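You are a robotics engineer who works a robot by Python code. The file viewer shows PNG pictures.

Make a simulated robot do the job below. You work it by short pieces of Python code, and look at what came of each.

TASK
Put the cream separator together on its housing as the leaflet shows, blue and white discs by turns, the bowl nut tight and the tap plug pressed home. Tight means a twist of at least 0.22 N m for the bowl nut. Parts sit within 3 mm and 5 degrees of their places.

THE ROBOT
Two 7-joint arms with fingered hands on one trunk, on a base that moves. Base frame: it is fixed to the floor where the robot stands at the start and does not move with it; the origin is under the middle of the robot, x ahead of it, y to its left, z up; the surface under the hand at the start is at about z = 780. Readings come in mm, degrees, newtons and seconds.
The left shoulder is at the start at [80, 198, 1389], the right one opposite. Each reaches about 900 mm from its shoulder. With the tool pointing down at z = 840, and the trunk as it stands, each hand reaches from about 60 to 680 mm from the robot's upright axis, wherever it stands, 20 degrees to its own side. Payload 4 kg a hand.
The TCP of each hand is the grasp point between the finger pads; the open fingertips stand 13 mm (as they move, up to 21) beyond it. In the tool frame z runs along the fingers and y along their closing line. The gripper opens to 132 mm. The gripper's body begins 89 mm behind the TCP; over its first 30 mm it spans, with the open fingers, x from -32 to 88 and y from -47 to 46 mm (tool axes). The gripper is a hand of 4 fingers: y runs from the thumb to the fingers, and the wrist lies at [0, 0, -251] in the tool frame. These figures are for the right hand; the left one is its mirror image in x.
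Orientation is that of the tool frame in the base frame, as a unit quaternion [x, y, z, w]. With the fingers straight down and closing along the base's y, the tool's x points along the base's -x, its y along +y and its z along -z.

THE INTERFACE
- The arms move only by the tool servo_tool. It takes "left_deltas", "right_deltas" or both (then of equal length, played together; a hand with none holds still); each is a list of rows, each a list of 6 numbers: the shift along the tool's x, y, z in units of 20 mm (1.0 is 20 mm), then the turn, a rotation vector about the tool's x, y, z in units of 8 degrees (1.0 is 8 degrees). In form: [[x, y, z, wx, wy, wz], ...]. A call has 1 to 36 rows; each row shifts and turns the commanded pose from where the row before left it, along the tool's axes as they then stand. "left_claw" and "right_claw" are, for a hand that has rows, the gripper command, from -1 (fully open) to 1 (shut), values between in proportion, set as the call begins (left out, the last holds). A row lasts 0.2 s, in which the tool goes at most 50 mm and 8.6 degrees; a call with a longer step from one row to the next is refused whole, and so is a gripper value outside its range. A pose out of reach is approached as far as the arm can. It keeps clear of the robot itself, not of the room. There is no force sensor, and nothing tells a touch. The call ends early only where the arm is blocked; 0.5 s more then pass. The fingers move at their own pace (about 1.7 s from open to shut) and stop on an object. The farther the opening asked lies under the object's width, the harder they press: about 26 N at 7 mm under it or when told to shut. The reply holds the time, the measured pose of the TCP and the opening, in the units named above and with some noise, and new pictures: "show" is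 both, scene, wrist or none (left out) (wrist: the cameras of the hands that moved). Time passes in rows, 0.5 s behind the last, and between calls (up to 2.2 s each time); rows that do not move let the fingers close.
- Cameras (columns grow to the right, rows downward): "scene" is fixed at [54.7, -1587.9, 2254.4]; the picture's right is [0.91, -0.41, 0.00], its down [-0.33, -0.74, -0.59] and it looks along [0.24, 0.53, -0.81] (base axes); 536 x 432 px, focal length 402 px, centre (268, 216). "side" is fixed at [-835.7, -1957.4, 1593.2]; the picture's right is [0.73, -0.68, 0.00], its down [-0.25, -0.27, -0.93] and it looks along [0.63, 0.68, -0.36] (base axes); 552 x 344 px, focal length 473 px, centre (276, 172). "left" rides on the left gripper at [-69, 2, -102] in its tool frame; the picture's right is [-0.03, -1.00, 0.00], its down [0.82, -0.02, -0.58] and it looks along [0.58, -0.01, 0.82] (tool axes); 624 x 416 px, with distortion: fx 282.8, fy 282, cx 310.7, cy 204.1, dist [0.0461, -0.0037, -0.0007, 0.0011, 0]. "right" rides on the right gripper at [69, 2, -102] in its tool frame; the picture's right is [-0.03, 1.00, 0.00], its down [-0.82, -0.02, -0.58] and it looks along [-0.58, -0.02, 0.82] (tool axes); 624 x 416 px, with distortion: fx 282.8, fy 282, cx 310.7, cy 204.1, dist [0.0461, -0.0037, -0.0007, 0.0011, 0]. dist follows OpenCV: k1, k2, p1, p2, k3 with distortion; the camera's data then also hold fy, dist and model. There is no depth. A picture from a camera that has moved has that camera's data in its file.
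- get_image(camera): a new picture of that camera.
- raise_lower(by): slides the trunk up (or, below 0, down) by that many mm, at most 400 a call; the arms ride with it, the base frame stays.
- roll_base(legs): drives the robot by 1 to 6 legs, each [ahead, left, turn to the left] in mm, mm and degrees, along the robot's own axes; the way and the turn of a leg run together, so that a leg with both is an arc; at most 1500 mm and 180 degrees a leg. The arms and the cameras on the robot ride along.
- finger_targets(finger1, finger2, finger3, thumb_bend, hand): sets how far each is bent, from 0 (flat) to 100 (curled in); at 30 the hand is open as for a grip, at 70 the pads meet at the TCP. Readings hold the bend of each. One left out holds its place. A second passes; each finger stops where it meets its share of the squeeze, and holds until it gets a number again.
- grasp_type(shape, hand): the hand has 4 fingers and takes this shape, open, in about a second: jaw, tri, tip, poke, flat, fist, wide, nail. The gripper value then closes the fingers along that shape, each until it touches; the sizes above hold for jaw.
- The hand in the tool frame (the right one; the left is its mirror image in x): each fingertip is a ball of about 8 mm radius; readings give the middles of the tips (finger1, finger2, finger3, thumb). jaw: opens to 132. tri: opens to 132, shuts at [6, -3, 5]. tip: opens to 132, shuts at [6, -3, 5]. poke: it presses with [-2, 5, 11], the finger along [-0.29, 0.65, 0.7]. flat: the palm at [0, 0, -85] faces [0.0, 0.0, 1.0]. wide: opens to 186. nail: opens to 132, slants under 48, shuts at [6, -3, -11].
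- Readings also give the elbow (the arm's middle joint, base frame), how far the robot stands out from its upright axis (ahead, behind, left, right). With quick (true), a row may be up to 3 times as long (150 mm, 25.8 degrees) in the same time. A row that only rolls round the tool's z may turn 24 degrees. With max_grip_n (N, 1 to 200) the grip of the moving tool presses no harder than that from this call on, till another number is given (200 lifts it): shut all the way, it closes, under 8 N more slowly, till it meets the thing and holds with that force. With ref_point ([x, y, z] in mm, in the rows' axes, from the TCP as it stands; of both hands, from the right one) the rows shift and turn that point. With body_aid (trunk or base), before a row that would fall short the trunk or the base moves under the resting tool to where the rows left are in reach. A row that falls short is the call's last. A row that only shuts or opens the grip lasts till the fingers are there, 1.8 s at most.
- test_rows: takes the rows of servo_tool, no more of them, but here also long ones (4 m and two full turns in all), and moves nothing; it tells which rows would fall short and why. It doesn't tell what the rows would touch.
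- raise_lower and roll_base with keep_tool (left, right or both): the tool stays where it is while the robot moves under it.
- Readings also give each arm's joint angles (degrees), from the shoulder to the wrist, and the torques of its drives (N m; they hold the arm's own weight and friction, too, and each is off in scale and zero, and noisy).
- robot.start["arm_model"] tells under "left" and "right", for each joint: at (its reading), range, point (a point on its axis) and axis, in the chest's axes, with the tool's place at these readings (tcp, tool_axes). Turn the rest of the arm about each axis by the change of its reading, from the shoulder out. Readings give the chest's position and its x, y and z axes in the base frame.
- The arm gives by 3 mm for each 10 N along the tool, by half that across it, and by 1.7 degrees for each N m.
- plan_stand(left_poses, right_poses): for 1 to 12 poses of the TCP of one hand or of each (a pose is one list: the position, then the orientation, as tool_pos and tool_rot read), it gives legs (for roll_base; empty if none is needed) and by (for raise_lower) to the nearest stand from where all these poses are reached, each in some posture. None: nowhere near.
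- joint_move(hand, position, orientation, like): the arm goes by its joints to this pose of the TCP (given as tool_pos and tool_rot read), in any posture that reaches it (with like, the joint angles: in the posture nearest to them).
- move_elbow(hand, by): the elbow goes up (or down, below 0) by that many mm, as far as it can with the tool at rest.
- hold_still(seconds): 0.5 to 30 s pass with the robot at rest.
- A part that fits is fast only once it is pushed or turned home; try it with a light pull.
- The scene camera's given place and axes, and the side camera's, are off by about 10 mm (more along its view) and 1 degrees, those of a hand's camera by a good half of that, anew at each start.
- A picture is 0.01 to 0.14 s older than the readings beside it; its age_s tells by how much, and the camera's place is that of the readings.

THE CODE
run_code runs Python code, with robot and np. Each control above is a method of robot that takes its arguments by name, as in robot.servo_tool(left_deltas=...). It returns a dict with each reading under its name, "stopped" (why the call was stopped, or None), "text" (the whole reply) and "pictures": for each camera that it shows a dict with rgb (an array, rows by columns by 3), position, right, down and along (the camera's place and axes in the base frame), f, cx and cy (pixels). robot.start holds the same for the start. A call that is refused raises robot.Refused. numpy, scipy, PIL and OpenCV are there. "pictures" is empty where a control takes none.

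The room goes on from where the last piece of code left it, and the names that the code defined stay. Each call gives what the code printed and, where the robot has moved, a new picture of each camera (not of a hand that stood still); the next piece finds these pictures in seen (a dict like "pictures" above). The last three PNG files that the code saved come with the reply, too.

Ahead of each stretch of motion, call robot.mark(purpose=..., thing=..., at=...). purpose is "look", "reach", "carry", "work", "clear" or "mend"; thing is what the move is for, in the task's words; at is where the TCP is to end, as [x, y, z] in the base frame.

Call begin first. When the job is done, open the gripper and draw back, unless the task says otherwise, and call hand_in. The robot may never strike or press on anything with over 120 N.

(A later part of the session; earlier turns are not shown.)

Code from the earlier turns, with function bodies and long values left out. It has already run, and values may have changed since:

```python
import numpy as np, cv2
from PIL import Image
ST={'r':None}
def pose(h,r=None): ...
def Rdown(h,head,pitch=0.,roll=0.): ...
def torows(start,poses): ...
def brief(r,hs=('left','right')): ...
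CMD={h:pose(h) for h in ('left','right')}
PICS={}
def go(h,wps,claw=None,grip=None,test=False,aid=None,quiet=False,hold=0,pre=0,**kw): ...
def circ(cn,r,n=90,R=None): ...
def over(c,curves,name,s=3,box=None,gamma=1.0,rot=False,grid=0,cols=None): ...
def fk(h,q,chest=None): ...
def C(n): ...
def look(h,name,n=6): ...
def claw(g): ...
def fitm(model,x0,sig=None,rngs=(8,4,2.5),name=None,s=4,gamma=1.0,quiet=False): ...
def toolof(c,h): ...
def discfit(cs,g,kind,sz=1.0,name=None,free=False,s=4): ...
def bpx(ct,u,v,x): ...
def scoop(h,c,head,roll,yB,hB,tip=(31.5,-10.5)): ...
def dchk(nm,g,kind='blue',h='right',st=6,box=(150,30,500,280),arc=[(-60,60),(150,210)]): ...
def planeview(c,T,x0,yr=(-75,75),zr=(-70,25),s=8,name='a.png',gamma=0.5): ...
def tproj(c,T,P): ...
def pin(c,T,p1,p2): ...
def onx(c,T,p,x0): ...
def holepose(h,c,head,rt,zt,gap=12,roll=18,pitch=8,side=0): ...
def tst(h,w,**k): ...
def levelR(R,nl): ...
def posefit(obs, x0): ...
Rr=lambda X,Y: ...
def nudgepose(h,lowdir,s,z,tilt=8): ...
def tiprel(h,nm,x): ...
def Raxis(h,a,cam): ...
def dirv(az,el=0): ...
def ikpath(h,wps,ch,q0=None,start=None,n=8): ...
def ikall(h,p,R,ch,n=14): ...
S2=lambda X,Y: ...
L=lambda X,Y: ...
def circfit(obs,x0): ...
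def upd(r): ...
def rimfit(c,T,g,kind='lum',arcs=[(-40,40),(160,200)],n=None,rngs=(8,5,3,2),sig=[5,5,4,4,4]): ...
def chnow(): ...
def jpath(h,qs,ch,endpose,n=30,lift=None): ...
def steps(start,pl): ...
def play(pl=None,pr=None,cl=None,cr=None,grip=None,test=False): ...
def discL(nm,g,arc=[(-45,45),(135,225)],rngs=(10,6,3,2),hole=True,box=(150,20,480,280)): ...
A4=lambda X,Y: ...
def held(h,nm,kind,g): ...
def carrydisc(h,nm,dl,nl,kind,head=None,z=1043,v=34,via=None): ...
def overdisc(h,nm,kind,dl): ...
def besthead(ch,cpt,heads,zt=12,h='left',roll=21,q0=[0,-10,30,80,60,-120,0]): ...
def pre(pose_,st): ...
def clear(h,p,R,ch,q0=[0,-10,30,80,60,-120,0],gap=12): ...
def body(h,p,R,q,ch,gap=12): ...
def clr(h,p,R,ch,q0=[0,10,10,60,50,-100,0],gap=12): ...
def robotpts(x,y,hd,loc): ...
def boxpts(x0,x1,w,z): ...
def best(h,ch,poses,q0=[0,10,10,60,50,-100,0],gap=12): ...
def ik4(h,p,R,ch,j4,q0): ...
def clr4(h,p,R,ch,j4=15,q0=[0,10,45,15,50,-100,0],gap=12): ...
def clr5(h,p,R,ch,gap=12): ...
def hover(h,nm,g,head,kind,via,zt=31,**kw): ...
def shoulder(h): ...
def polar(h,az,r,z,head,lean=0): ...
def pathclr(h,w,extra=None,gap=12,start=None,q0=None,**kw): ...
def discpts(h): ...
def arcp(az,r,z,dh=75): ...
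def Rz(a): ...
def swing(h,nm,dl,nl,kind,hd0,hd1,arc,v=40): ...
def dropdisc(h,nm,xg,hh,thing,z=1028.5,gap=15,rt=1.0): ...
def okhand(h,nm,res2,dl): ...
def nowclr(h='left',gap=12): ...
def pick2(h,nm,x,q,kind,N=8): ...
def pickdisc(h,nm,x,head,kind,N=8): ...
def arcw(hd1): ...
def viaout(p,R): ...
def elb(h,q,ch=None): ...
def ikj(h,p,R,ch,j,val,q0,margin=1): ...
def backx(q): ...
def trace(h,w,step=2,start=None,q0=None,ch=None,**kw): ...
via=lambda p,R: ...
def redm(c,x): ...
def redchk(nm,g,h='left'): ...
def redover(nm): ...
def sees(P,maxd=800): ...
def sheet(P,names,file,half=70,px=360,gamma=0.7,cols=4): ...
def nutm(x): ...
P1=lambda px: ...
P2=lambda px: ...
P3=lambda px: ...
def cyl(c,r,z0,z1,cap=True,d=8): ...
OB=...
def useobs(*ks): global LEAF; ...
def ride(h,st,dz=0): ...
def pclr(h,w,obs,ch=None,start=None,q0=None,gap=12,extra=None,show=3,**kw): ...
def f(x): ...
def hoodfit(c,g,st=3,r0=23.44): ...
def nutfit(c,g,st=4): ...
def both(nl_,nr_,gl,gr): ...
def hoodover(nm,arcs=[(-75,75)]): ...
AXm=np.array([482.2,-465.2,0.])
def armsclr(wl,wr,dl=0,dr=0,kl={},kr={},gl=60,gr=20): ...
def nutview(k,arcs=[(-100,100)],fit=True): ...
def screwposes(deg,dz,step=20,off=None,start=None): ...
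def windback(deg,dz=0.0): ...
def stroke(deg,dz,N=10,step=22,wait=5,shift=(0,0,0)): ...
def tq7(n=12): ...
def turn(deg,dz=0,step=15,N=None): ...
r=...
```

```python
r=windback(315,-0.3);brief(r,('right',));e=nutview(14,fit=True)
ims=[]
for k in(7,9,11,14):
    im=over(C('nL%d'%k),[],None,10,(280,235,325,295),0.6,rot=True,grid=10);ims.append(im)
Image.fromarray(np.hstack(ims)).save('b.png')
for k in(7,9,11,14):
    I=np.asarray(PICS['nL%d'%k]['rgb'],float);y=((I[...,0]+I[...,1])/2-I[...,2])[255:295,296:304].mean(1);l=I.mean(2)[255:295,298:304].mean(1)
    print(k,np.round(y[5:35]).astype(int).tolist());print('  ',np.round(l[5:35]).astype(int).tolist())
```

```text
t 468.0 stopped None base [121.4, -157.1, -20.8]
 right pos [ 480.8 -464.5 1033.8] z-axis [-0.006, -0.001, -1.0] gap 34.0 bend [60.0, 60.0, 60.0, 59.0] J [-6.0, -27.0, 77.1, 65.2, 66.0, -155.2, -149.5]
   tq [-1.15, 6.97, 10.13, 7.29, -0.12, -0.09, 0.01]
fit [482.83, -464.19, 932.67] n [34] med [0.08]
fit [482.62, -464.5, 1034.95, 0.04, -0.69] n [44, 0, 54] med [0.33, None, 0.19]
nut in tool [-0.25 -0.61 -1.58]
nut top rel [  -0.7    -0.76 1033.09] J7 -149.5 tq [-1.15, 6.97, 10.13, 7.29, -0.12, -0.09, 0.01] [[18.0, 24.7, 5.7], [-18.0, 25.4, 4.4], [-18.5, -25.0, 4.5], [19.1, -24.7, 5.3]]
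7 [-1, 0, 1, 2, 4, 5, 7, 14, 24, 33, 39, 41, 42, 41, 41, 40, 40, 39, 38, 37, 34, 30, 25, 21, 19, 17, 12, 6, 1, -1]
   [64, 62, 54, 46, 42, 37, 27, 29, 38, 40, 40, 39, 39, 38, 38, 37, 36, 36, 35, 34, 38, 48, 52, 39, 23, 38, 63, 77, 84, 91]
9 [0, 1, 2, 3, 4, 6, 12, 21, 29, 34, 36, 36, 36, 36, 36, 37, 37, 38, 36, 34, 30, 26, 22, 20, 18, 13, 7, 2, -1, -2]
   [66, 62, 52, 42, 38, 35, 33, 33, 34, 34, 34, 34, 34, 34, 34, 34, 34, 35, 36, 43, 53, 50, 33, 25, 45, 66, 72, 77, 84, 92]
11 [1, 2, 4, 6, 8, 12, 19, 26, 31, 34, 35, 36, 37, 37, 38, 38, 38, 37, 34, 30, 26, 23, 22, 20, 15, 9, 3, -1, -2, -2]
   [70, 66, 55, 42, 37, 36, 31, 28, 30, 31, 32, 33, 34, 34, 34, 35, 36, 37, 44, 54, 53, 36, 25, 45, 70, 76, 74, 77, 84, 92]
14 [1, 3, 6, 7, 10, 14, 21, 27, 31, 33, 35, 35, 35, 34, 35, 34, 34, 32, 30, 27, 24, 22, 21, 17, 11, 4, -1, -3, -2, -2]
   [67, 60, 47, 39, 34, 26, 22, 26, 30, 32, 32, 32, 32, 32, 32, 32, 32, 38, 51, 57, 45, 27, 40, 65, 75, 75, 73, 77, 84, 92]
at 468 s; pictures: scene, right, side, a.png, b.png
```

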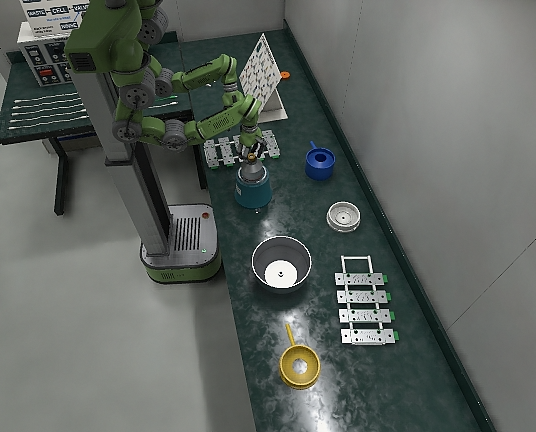

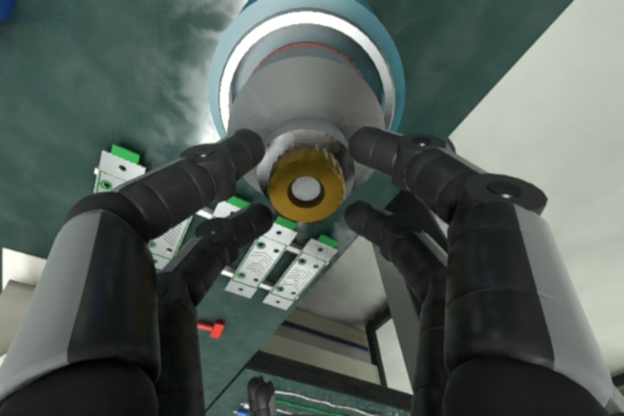

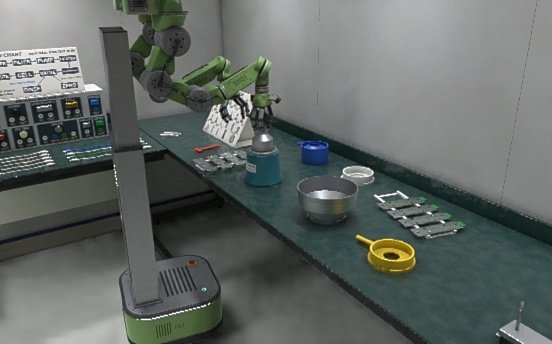

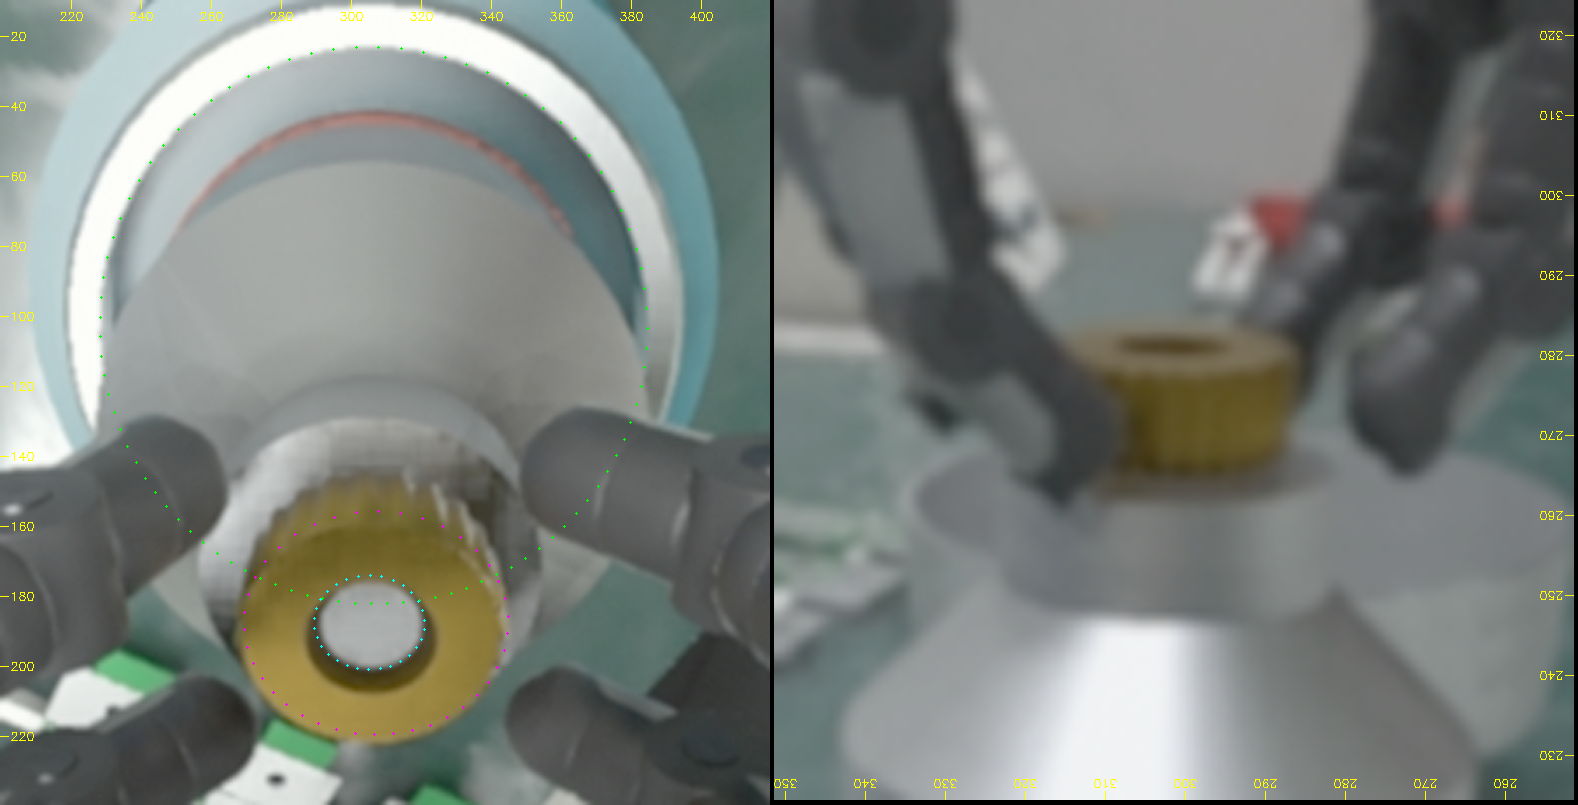

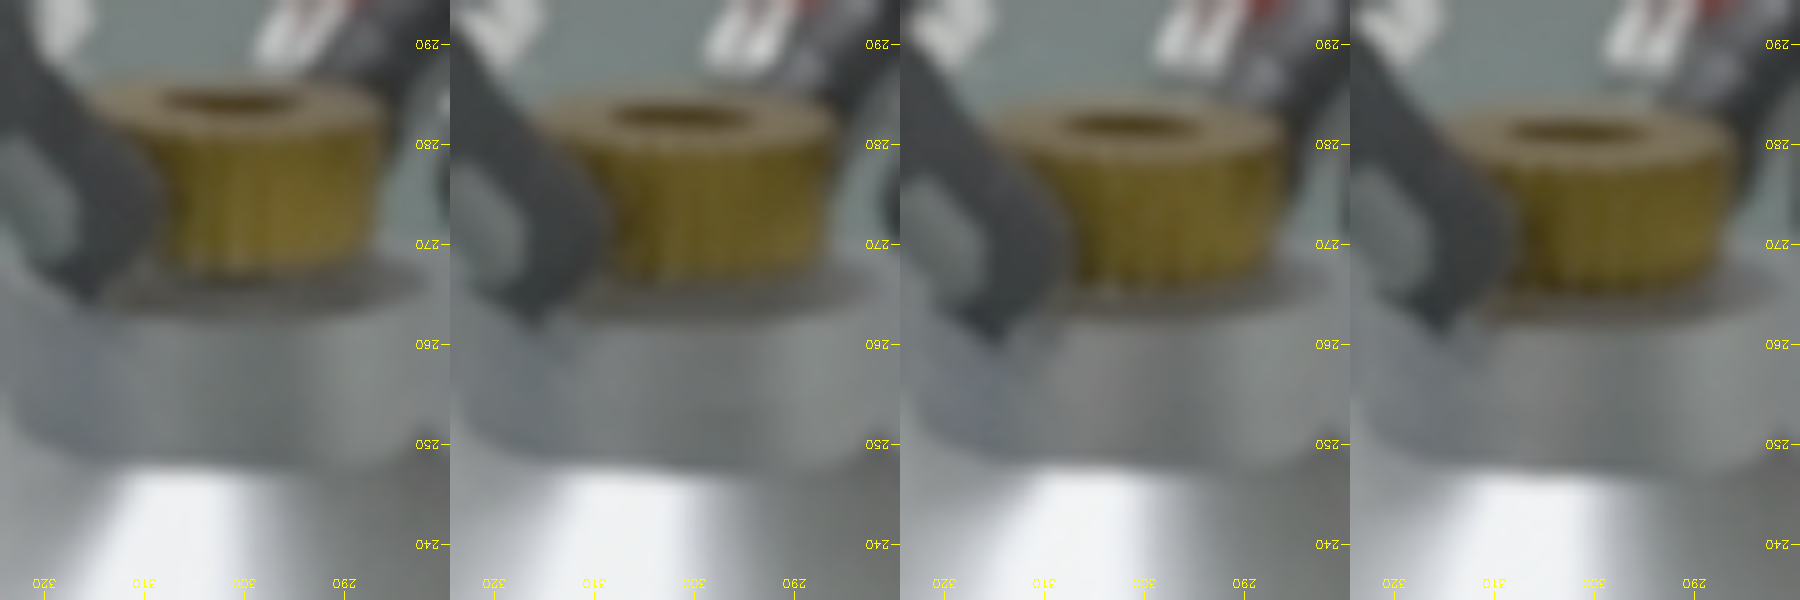

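```python
def nutdepth(k,nm=None):
    c=C('nR%d'%k);T=toolof(PICS['nR%d'%k],'right');g=T[0]+T[1].apply([-1,-0.3,-2])
    x=fitm(lambda x:[(c,x[:3],16.28,'or',1,[(80,280)]),(c,x[:3],8.0,'lum',1,[(150,210)]) if False else (c,x[:3],8.0,'r',-1,[(120,240)]),(c,x[:3]-[0,0,x[3]],x[4],'b',1,[(100,260)])],list(g)+[4,6.3],sig=[4,4,0.3,4,0.02],rngs=(7,4,2),quiet=True)
    print(k,np.round(x,2),[len(e) for e in fitm.E]);return over(c,[circ(x[:3],16.28,40),circ(x[:3],8,30),circ(x[:3]-[0,0,x[3]],x[4],24)],None,5,(265,145,350,235),0.6,grid=0)
Image.fromarray(np.hstack([nutdepth(k) for k in(7,9,11,14)])).save('a.png')
```

```text
7 [ 481.28 -463.8  1035.9     6.53    6.3 ] [40, 24, 32]
9 [ 480.46 -463.99 1033.93    5.14    6.3 ] [40, 24, 32]
11 [ 480.29 -463.85 1032.8     4.06    6.3 ] [40, 24, 32]
14 [ 482.29 -463.32 1033.38    3.47    6.3 ] [40, 24, 32]
at 468 s; pictures: a.png
```

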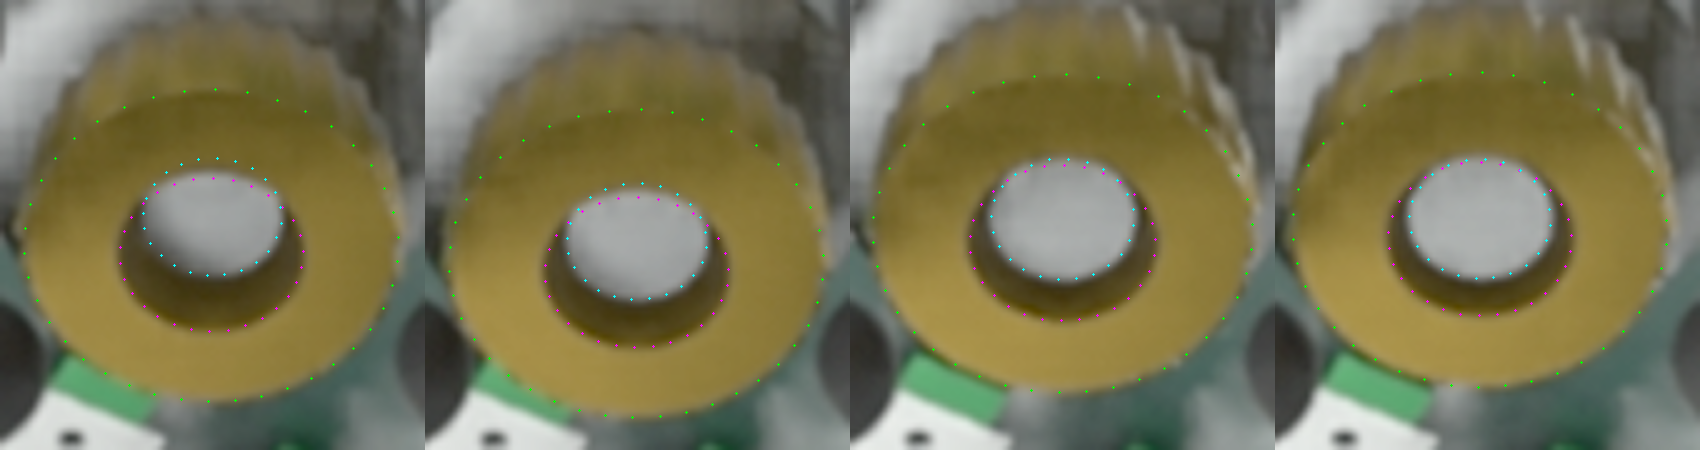

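```python
def hoodgrip(az,pitch=72,z=964,back=0):
    R=Rdown('left',az-180,pitch);c=AXm+[0,0,z];zt=R.apply([0,0,1]);hz=zt.copy();hz[2]=0
    return c-hz*5-zt*back,R
q0=ST['r']['left_joint angles']
for az in(60,75,85,100,115):
    P,R_=hoodgrip(az);q=np.array(q0,float)
    q,w_,mm=ikpath('left',[hoodgrip(az,back=110),(P,R_)],chnow());print(az,np.round(q),round(w_,1),round(mm),np.round(fk('left',q,chnow())[0][[3,5]]))
print(Rdown('left',-95,72).apply([[0,0,1],[-69,0,-102]]))
```

```text
60 [ -16.    0.   37.   40.  102.  -95. -160.] 0.0 12 [[ 372.  -78. 1140.]
 [ 604. -254. 1042.]]
75 [ -19.  -15.   42.   54.   95.  -75. -160.] 0.0 12 [[ 317.  -41. 1123.]
 [ 545. -230. 1042.]]
85 [ -23.  -22.   42.   63.   89.  -60. -159.] 0.0 13 [[ 287.  -18. 1117.]
 [ 503. -222. 1042.]]
100 [ -32.  -23.   28.   81.   70.  -35. -147.] 0.0 22 [[ 256.   14. 1100.]
 [ 440. -225. 1042.]]
115 [-45. -27.  30.  82.   3. -15. -85.] 0.0 18 [[ 253.   29. 1103.]
 [ 379. -244. 1042.]]
[[ -0.08  -0.95  -0.31]
 [ 10.31 117.88 -34.1 ]]
at 468 s; pictures: none, as the robot has not moved
```

```python
OB['htop']=np.vstack([cyl(AXm,78,780,922),cyl(AXm,62,922,932.4,d=4),cyl(AXm,45.8,935,980,cap=False),np.vstack([circ(AXm+[0,0,980+k],45.8-k,40) for k in range(0,23,4)]),cyl(AXm,23.4,1002,1018.7)])
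PG,RG=hoodgrip(95);P1_,_=hoodgrip(95,back=125);P2_,_=hoodgrip(95,back=35)
wl=[(P1_,RG,25),(P2_,RG,18)]
ql=pclr('left',wl+[(PG,RG,10)],('htop',),gap=125,blend=40,show=1)
print(armsclr(wl+[(PG,RG,10)],[CMD['right']],kl=dict(blend=40),gl=125,gr=33))
t=tst('left',wl+[(PG,RG,10)],blend=40);print(t)
if 'every row' in t:
    robot.mark(purpose='reach',thing='hood, to hold the bowl',at=[float(v) for v in PG])
    r=go('left',wl,claw=claw(125),blend=40)
    c=look('left','hg1',3)
    over(c,[circ(AXm+[0,0,980],45.8),circ(AXm+[0,0,932.4],62),circ(AXm+[0,0,935],45.8)],'a.png',2.5,None,0.7,rot=True)
```

```text
0 [ 499. -264. 1034.] [  -9.  -40.   63.   93.   71. -126. -101.] clr 152(9)  
1 [ 496. -273. 1030.] [  -8.  -41.   60.   95.   71. -118. -106.] clr 144(9)  
2 [ 491. -287. 1025.] [  -7.  -43.   55.   97.   71. -107. -114.] clr 131(9)  
3 [ 486. -301. 1019.] [  -6.  -44.   51.   99.   72.  -96. -122.] clr 118(9)  
4 [ 481. -316. 1013.] [  -6.  -44.   45.   98.   75.  -85. -131.] clr 106(9)  
5 [ 477. -334. 1006.] [  -8.  -42.   40.   96.   79.  -74. -140.] clr 88(9)  
6 [ 474. -354.  999.] [ -12.  -41.   38.   93.   83.  -65. -148.] clr 71(9)  
7 [ 474. -372.  993.] [ -15.  -38.   37.   90.   84.  -59. -151.] clr 57(9)  
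8 [ 475. -388.  987.] [ -18.  -36.   36.   87.   83.  -56. -152.] clr 45(9)  
9 [ 477. -404.  982.] [ -21.  -33.   36.   85.   81.  -53. -152.] clr 36(9)  
10 [ 478. -418.  978.] [ -23.  -31.   34.   83.   80.  -50. -152.] clr 26(9)  
11 [ 479. -431.  974.] [ -25.  -29.   34.   81.   79.  -48. -152.] clr 19(9)  
12 [ 480. -443.  970.] [ -26.  -27.   33.   79.   79.  -46. -152.] clr 13(9)  
13 [ 481. -453.  966.] [ -27.  -25.   32.   78.   78.  -45. -152.] clr 9(9)  
14 [ 482. -460.  964.] [ -28.  -24.   34.   75.   78.  -43. -153.] clr 7(9)  
left rows 15 min clr 7 at 14
[133. 126. 116. 106.  97.  84.  71.  60.  54.  45.  40.  39.  38.  38.  33.]
15 rows: every row is in reach
rows 12 err [ 0.62 -1.3  -0.72] [ 0.14 -0.   -0.18]
t 471.0 stopped None base [121.4, -157.1, -20.8]
 left pos [ 479.5 -428.6  974.1] z-axis [0.08, -0.947, -0.311] gap 125.1 bend [32.0, 32.0, 32.0, 32.0] J [-23.9, -26.7, 28.7, 85.7, 78.5, -49.4, -150.2]
   tq [-0.13, 2.65, 8.33, 7.29, 0.81, 0.52, 0.06]
at 471 s; pictures: scene, left, side, a.png
```

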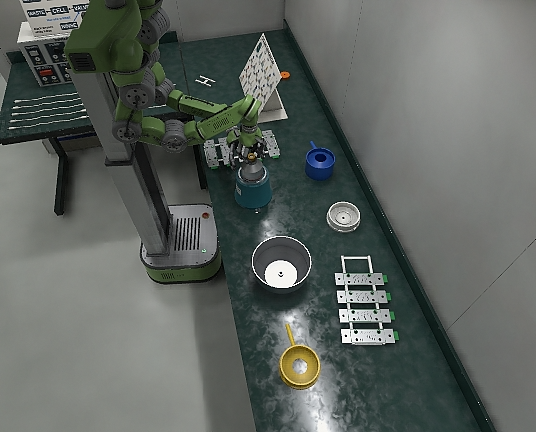

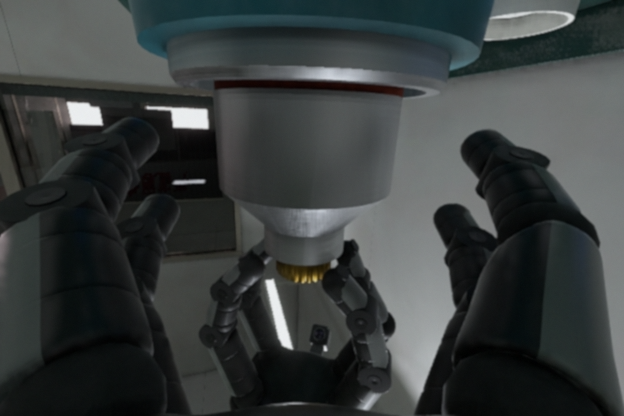

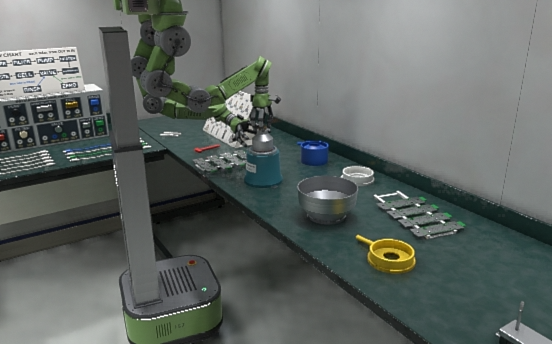

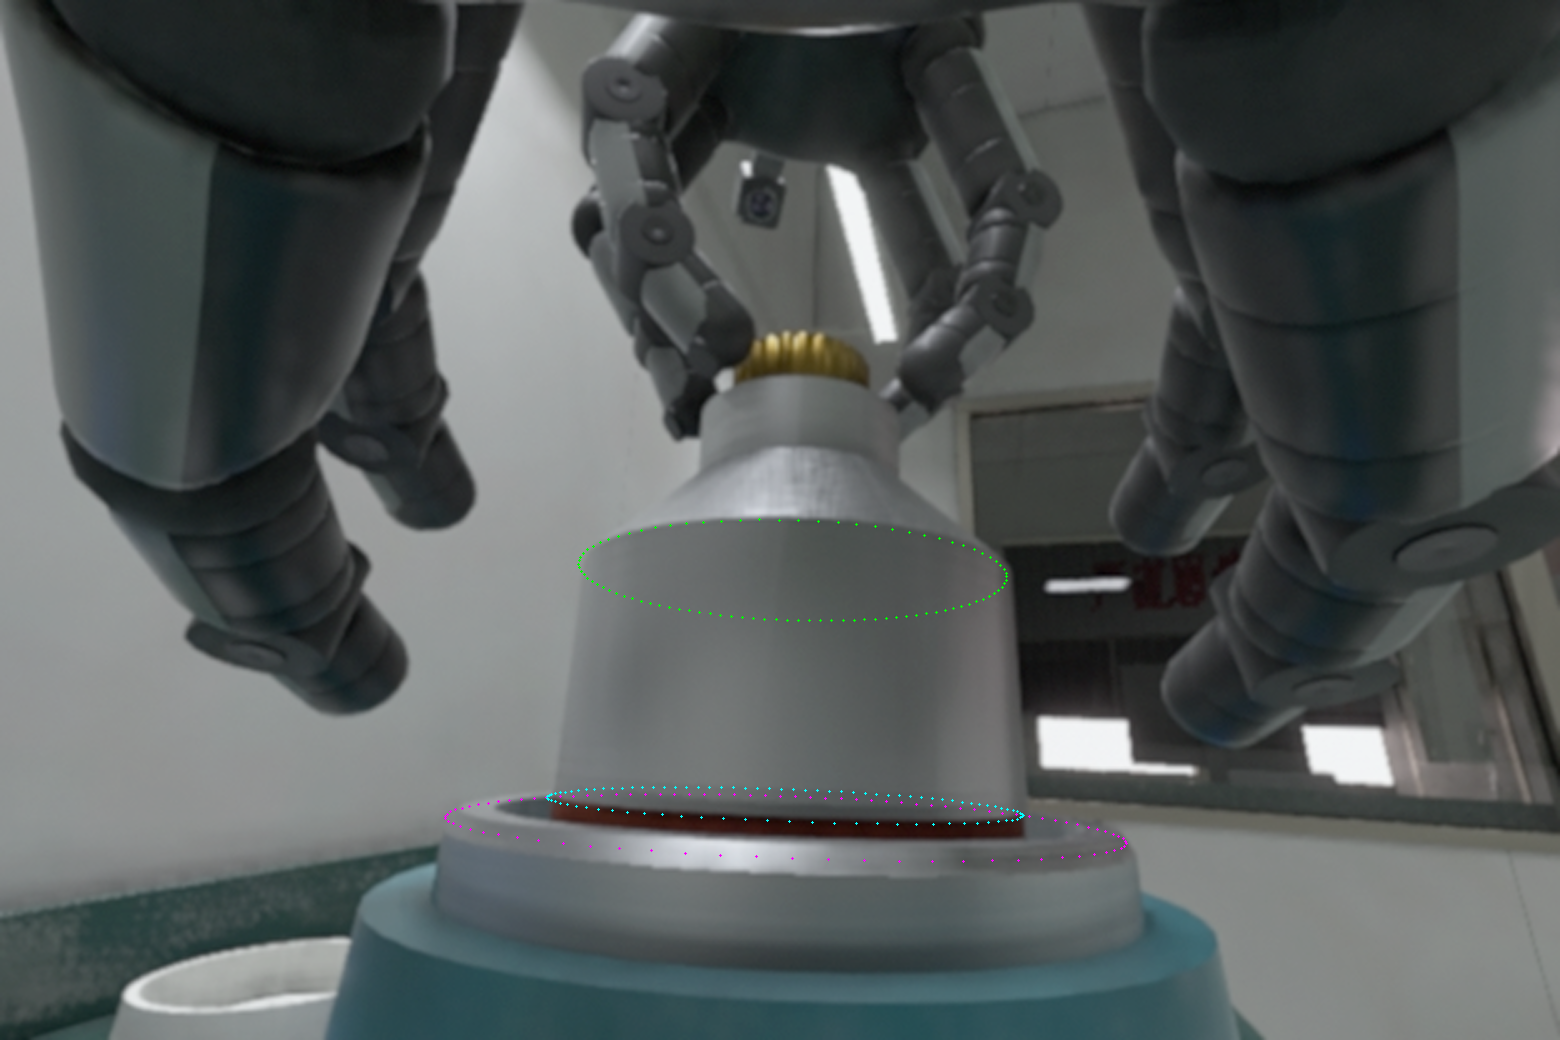

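```python
T=toolof(PICS['hg1'],'left');off=T[0]-CMD['left'][0];print(off)
r=go('left',[(PG-0.5*off,RG,14)],claw=claw(108),quiet=True)
robot.mark(purpose='work',thing='bowl nut',at=[482.,-465.,1032.])
Z=[[0]*6]*7
pr=[(CMD['right'][0]+CMD['right'][1].apply([0.6,0,0])-[0,0,0.6],CMD['right'][1])]*7
r=upd(robot.servo_tool(left_deltas=Z,right_deltas=torows(CMD['right'],pr),left_claw=claw(80),right_claw=claw(9),max_grip_n=14));CMD['right']=pr[-1];brief(r)
print(r['left_fingertips'],r['right_fingertips'])
cL=look('left','nL15',3);cR=look('right','nR15',3)
Image.fromarray(np.hstack([over(cL,[],None,2,(112,0,512,416),0.7,rot=True),over(cR,[],None,2,(112,0,512,416),0.7)])).save('a.png')
```

```text
[ 1.37 -1.63  0.08]
t 474.5 stopped None base [121.4, -157.0, -20.8]
 left pos [ 481.8 -459.6  961.6] z-axis [0.081, -0.946, -0.312] gap 82.4 bend [46.0, 46.0, 45.0, 45.0] J [-28.0, -21.3, 27.5, 78.6, 78.0, -43.6, -153.1]
   tq [0.12, 4.1, 8.58, 7.45, 0.74, 0.81, 0.06]
 right pos [ 481.4 -465.9 1032.5] z-axis [-0.006, -0.001, -1.0] gap 8.5 bend [69.0, 70.0, 68.0, 67.0] J [-6.0, -26.3, 74.8, 66.2, 64.8, -153.9, -150.7]
   tq [0.06, 7.38, 10.48, 7.29, -0.28, -0.17, -0.06]
[[-17.8, 48.7, 4.9], [18.0, 48.3, 5.0], [18.5, -48.0, 6.1], [-19.6, -51.6, 5.7]] [[17.2, 10.5, 4.7], [-18.3, 8.8, 4.9], [-17.9, -10.2, 5.3], [18.1, -11.0, 5.4]]
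at 474 s; pictures: scene, right, left, side, a.png
```

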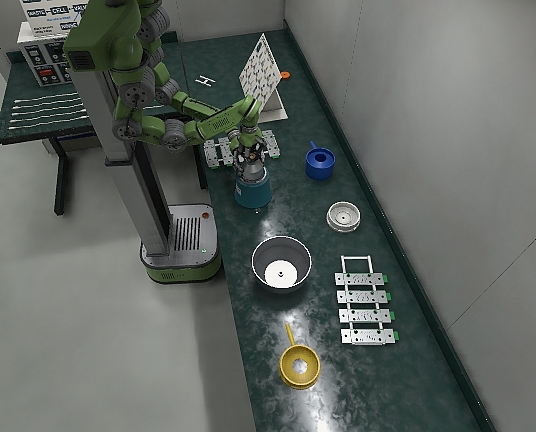

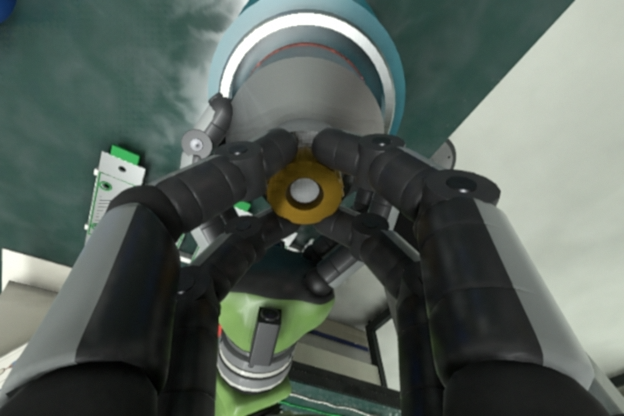

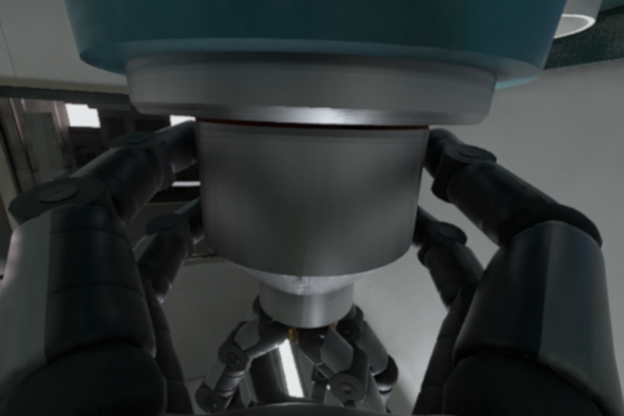

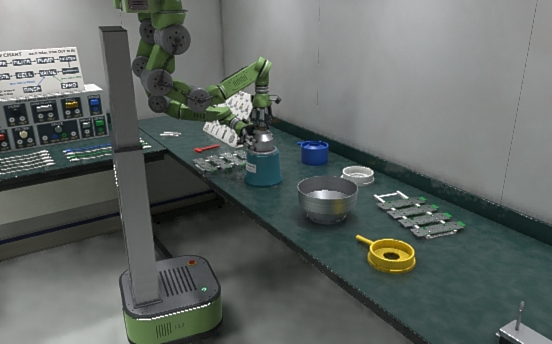

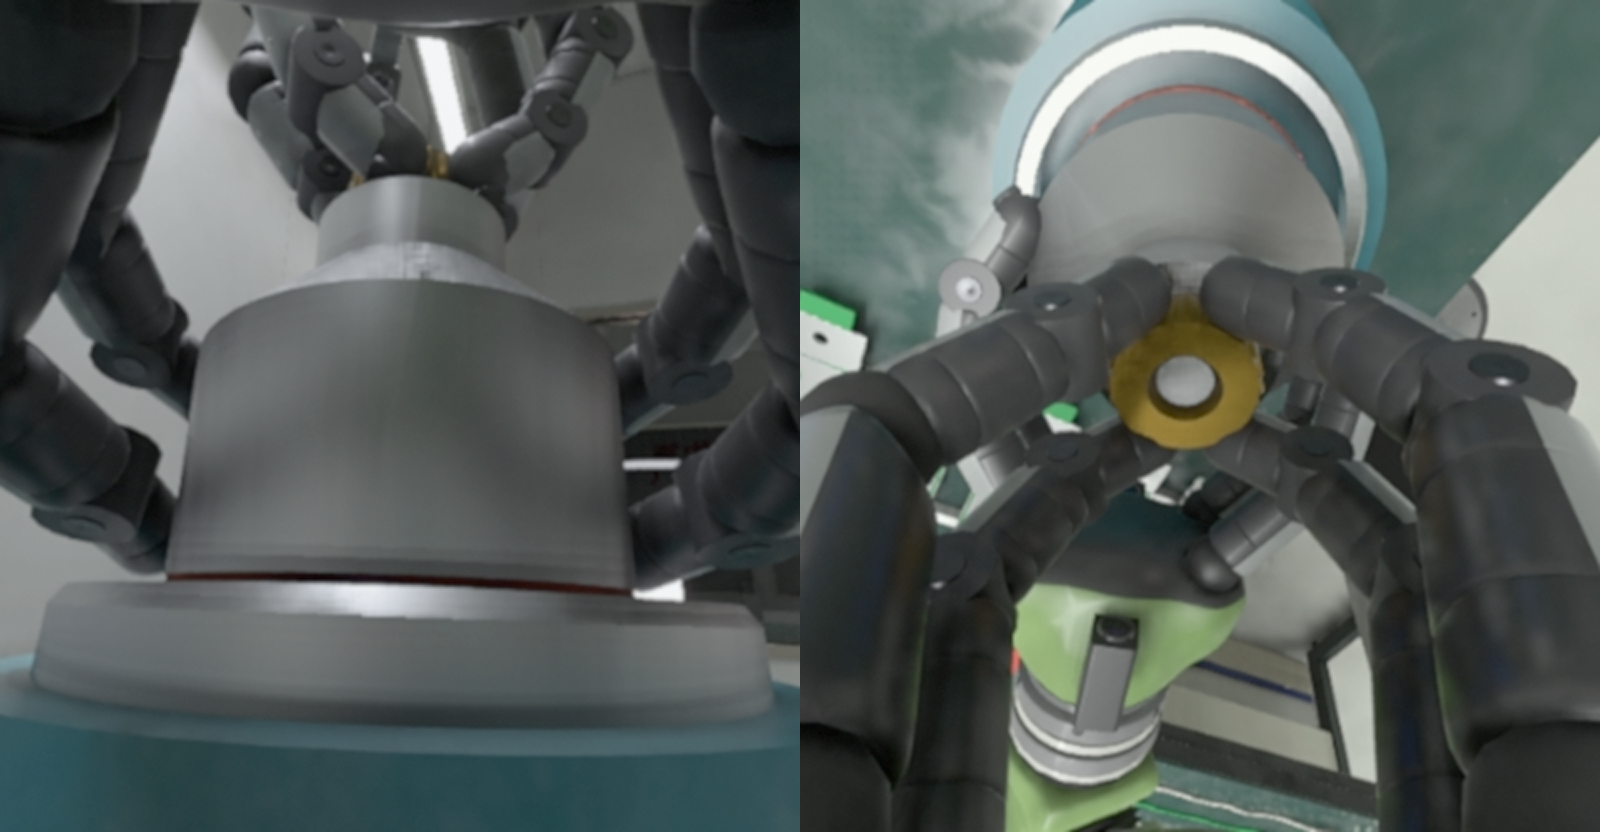

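```python
for i in range(5):
    r=turn(20,0,step=10)
    print('   left tq',r['left_joint torques'])
    if r is None or r['stopped'] or r['right_joint torques'][6]>0.2: break
cR=look('right','nR16',3);cL=look('left','nL16',3)
Image.fromarray(np.hstack([over(cL,[],None,2,(112,0,512,416),0.7,rot=True),over(cR,[],None,2,(112,0,512,416),0.7)])).save('a.png')
```

```text
J7 -134.4 tq [-0.14, 6.95, 10.81, 6.91, -0.43, -0.5, -0.04] lag [ 0.   -0.16 -0.03] [[18.2, 10.8, 4.9], [-17.8, 11.5, 5.0], [-17.9, -10.2, 5.3], [18.7, -12.1, 4.6]] 8.5
   left tq [0.24, 4.16, 8.49, 7.47, 0.74, 0.81, 0.02]
J7 -117.1 tq [0.19, 7.71, 10.99, 7.24, -0.63, -0.35, -0.04] lag [ 0.35  0.11 -0.38] [[17.5, 12.3, 5.3], [-17.8, 11.5, 5.0], [-17.9, -10.2, 5.3], [18.7, -12.1, 4.6]] 8.4
   left tq [0.45, 4.33, 8.34, 6.84, 0.74, 0.71, 0.05]
J7 -100.0 tq [1.36, 6.36, 10.54, 6.49, -0.76, -0.61, 0.03] lag [ 0.15 -0.05 -0.07] [[18.1, 12.2, 4.9], [-17.8, 11.5, 5.0], [-17.9, -10.2, 5.3], [18.7, -12.1, 4.6]] 8.0
   left tq [0.45, 3.59, 8.6, 7.24, 0.67, 0.73, 0.07]
J7 -80.5 tq [0.53, 5.93, 9.64, 6.69, -0.9, -0.65, 0.02] lag [ 0.14 -0.08 -0.4 ] [[18.1, 12.2, 4.9], [-17.9, 11.9, 5.1], [-17.9, -10.2, 5.3], [18.7, -12.1, 4.6]] 8.0
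   left tq [0.34, 3.72, 7.95, 7.61, 0.81, 0.82, 0.0]
J7 -59.0 tq [0.46, 7.53, 10.12, 6.43, -0.74, -0.71, 0.02] lag [ 0.11  0.01 -0.33] [[18.1, 12.2, 4.9], [-18.0, 11.2, 5.6], [-17.9, -10.2, 5.3], [18.7, -12.1, 4.6]] 8.0
   left tq [0.26, 4.02, 8.14, 6.71, 0.68, 0.94, 0.06]
at 479 s; pictures: scene, right, side, a.png
```

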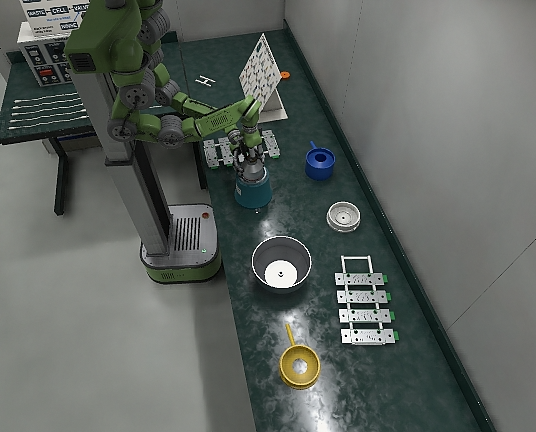

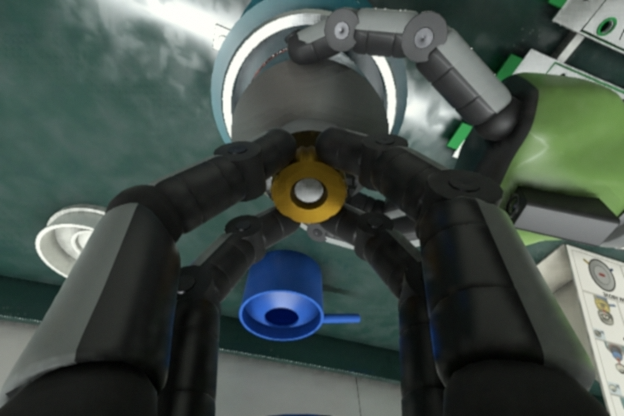

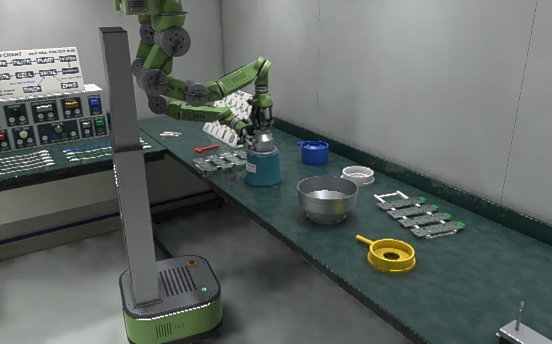

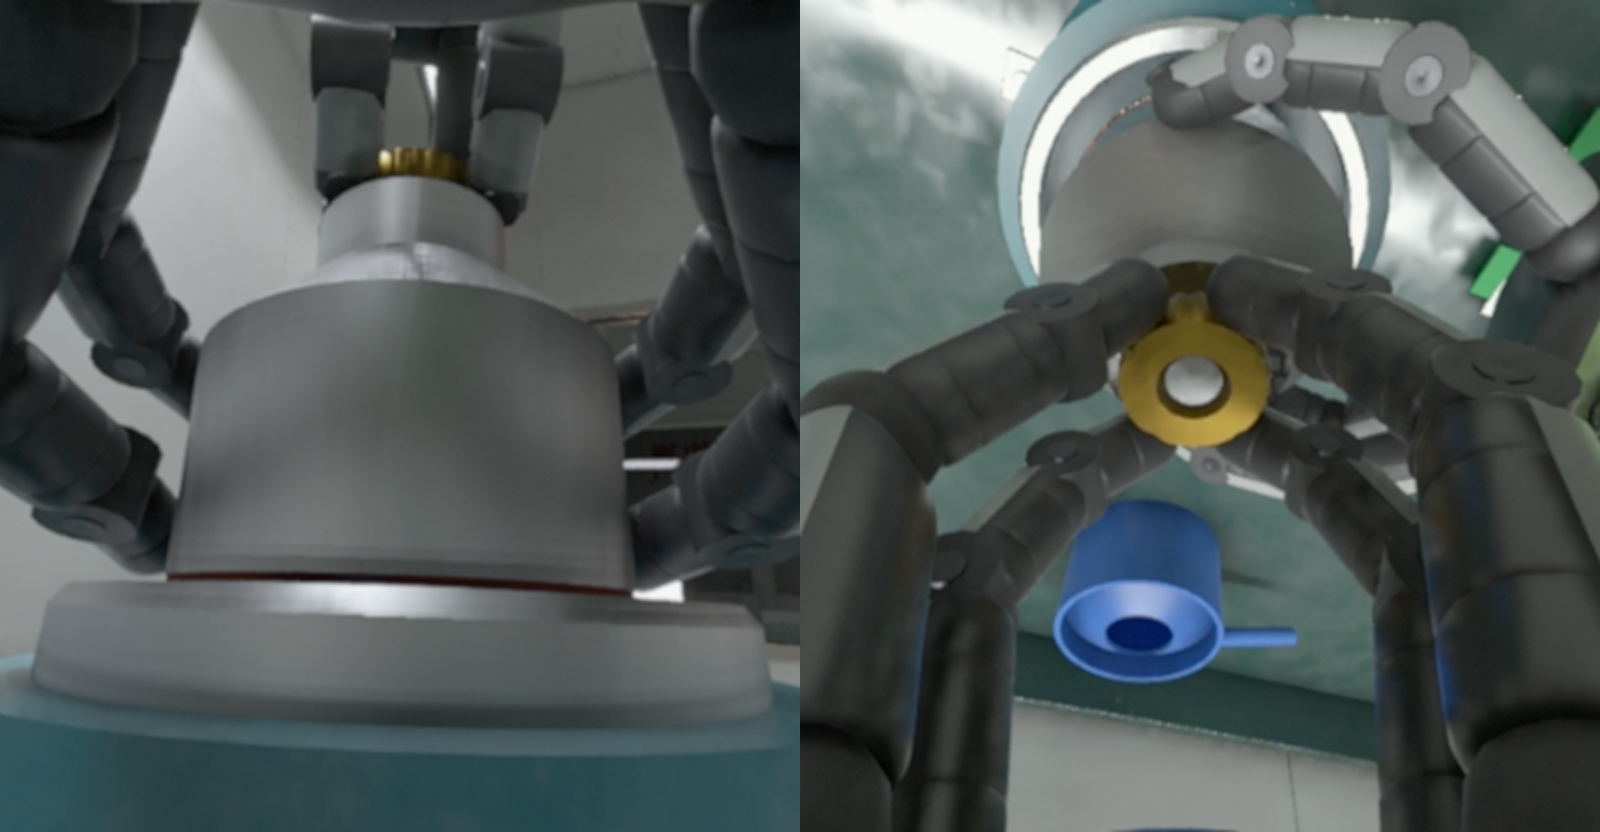

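```python
def nutdepth2(k):
    c=C('nR%d'%k);T=toolof(PICS['nR%d'%k],'right');g=T[0]+T[1].apply([-1,-0.3,-2])
    x0=nutfit(c,g,0.01)
    x=fitm(lambda x:[(c,[x[0],x[1],x0[2]],8.0,'r',-1,[(120,240)]),(c,[x[0],x[1],x0[2]],16.28,'or',1,[(75,105),(165,195),(255,285)]),(c,[x[0],x[1],x0[2]-x[2]],6.3,'b',1,[(100,260)])],list(x0[:2])+[3.5],sig=[2,2,4],rngs=(4,2),quiet=True)
    print(k,'depth %.2f'%x[2],'in tool',T[1].inv().apply(x0[:3]-T[0]));cc=np.array([x[0],x[1],x0[2]]);return over(c,[circ(cc,16.28,40),circ(cc,8,30),circ(cc-[0,0,x[2]],6.3,24)],None,4,(265,145,350,235),0.6,grid=0)
Image.fromarray(np.hstack([nutdepth2(k) for k in(11,12,14,15,16)])).save('a.png')
```

```text
fit [480.51, -464.44, 1033.57, -0.0, -0.0] n [44, 0, 54] med [0.23, None, 0.26]
11 depth 4.06 in tool [-0.16 -0.01 -2.49]
fit [480.33, -464.18, 1033.98, -0.0, 0.0] n [44, 12, 60] med [0.21, 0.25, 0.14]
12 depth 3.44 in tool [ 0.41 -0.88 -3.13]
fit [482.63, -464.42, 1034.83, 0.0, -0.0] n [44, 0, 54] med [0.31, None, 0.21]
14 depth 3.39 in tool [-0.31 -0.64 -1.47]
fit [482.37, -464.14, 1033.88, -0.0, -0.0] n [44, 6, 51] med [0.25, 0.26, 0.22]
15 depth 3.45 in tool [-1.35 -1.28 -1.61]
fit [481.23, -465.33, 1032.83, 0.0, 0.0] n [44, 9, 56] med [0.2, 0.31, 0.21]
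16 depth 3.01 in tool [-1.56  0.54 -0.78]
at 479 s; pictures: a.png
```

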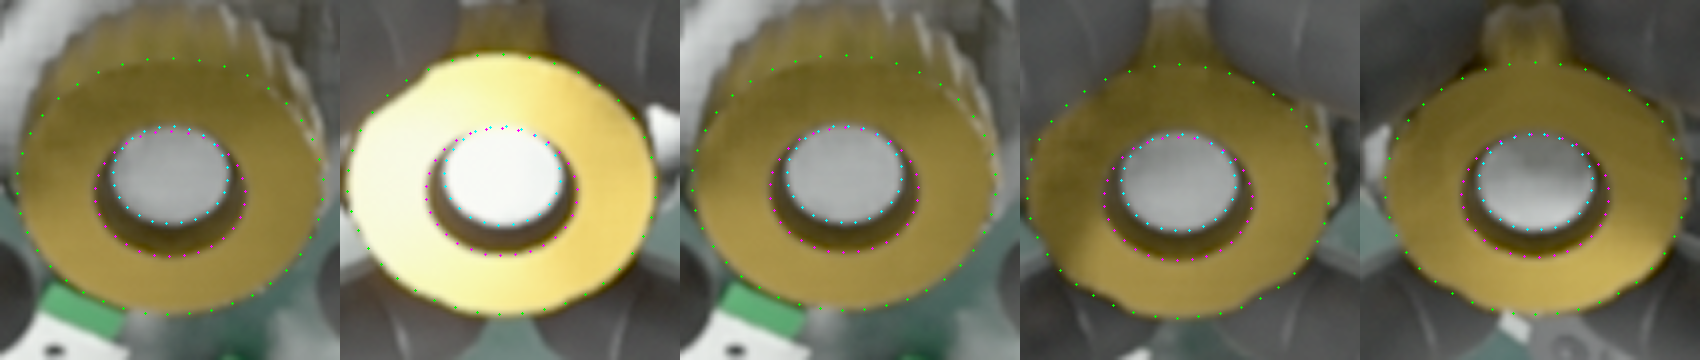

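```python
def turn(deg,dz=0,step=15,N=None,shift=(0,0,0)):
    p,R=CMD['right'];pr=screwposes(deg,dz,step,start=(p+R.apply(shift),R))
    t=play(pr=pr,test=True)
    if 'every row' not in t: print(t);return None
    A=dict(right_deltas=torows(CMD['right'],pr))
    if N: A['max_grip_n']=N
    r=upd(robot.servo_tool(**A));CMD['right']=pr[-1]
    lag=np.degrees((pose('right')[1].inv()*CMD['right'][1]).as_rotvec())
    print('J7',r['right_joint angles'][6],'tq',r['right_joint torques'],'lag',lag,r['right_fingertips'],r['right_finger_gap']);return r
for i in range(4):
    r=turn(30,0,step=15,shift=(-0.9,1.1,0) if i==0 else (0,0,0))
    if r is None or r['stopped'] or r['right_joint torques'][6]>0.22: break
print('   left tq',r['left_joint torques'])
cR=look('right','nR17',3);cL=look('left','nL17',3)
Image.fromarray(np.hstack([over(cL,[],None,2,(112,0,512,416),0.7,rot=True),over(cR,[],None,2,(112,0,512,416),0.7)])).save('a.png');nutdepth2(17);
```

```text
J7 -29.7 tq [0.81, 5.97, 10.24, 6.19, -0.36, -0.33, 0.03] lag [-0.04 -0.23 -0.11] [[18.1, 12.2, 4.9], [-18.2, 12.2, 5.5], [-17.9, -10.2, 5.3], [18.7, -12.1, 4.6]] 8.1
J7 0.6 tq [-0.03, 6.76, 11.07, 7.1, -0.2, -0.32, 0.05] lag [ 0.27 -0.25 -0.03] [[18.1, 12.2, 4.9], [-17.8, 12.0, 6.2], [-18.1, -12.7, 4.9], [18.7, -12.1, 4.6]] 8.0
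J7 30.0 tq [0.29, 5.89, 10.47, 6.55, -0.29, -0.4, 0.0] lag [-0.34  0.13  0.03] [[18.1, 12.2, 4.9], [-18.2, 12.0, 5.1], [-18.1, -12.7, 4.9], [18.7, -12.1, 4.6]] 8.1
J7 60.6 tq [-0.41, 5.33, 9.78, 6.09, -0.26, -0.25, 0.04] lag [-0.07  0.09  0.04] [[18.0, 12.5, 4.7], [-18.2, 12.0, 5.1], [-18.1, -12.7, 4.9], [18.7, -12.1, 4.6]] 8.1
   left tq [-0.04, 3.23, 8.4, 7.12, 0.63, 0.74, 0.06]
fit [481.45, -464.48, 1033.36, 0.0, -0.0] n [44, 12, 63] med [0.08, 0.23, 0.14]
17 depth 2.45 in tool [-1.13  0.1  -0.53]
at 482 s; pictures: scene, right, side, a.png
```

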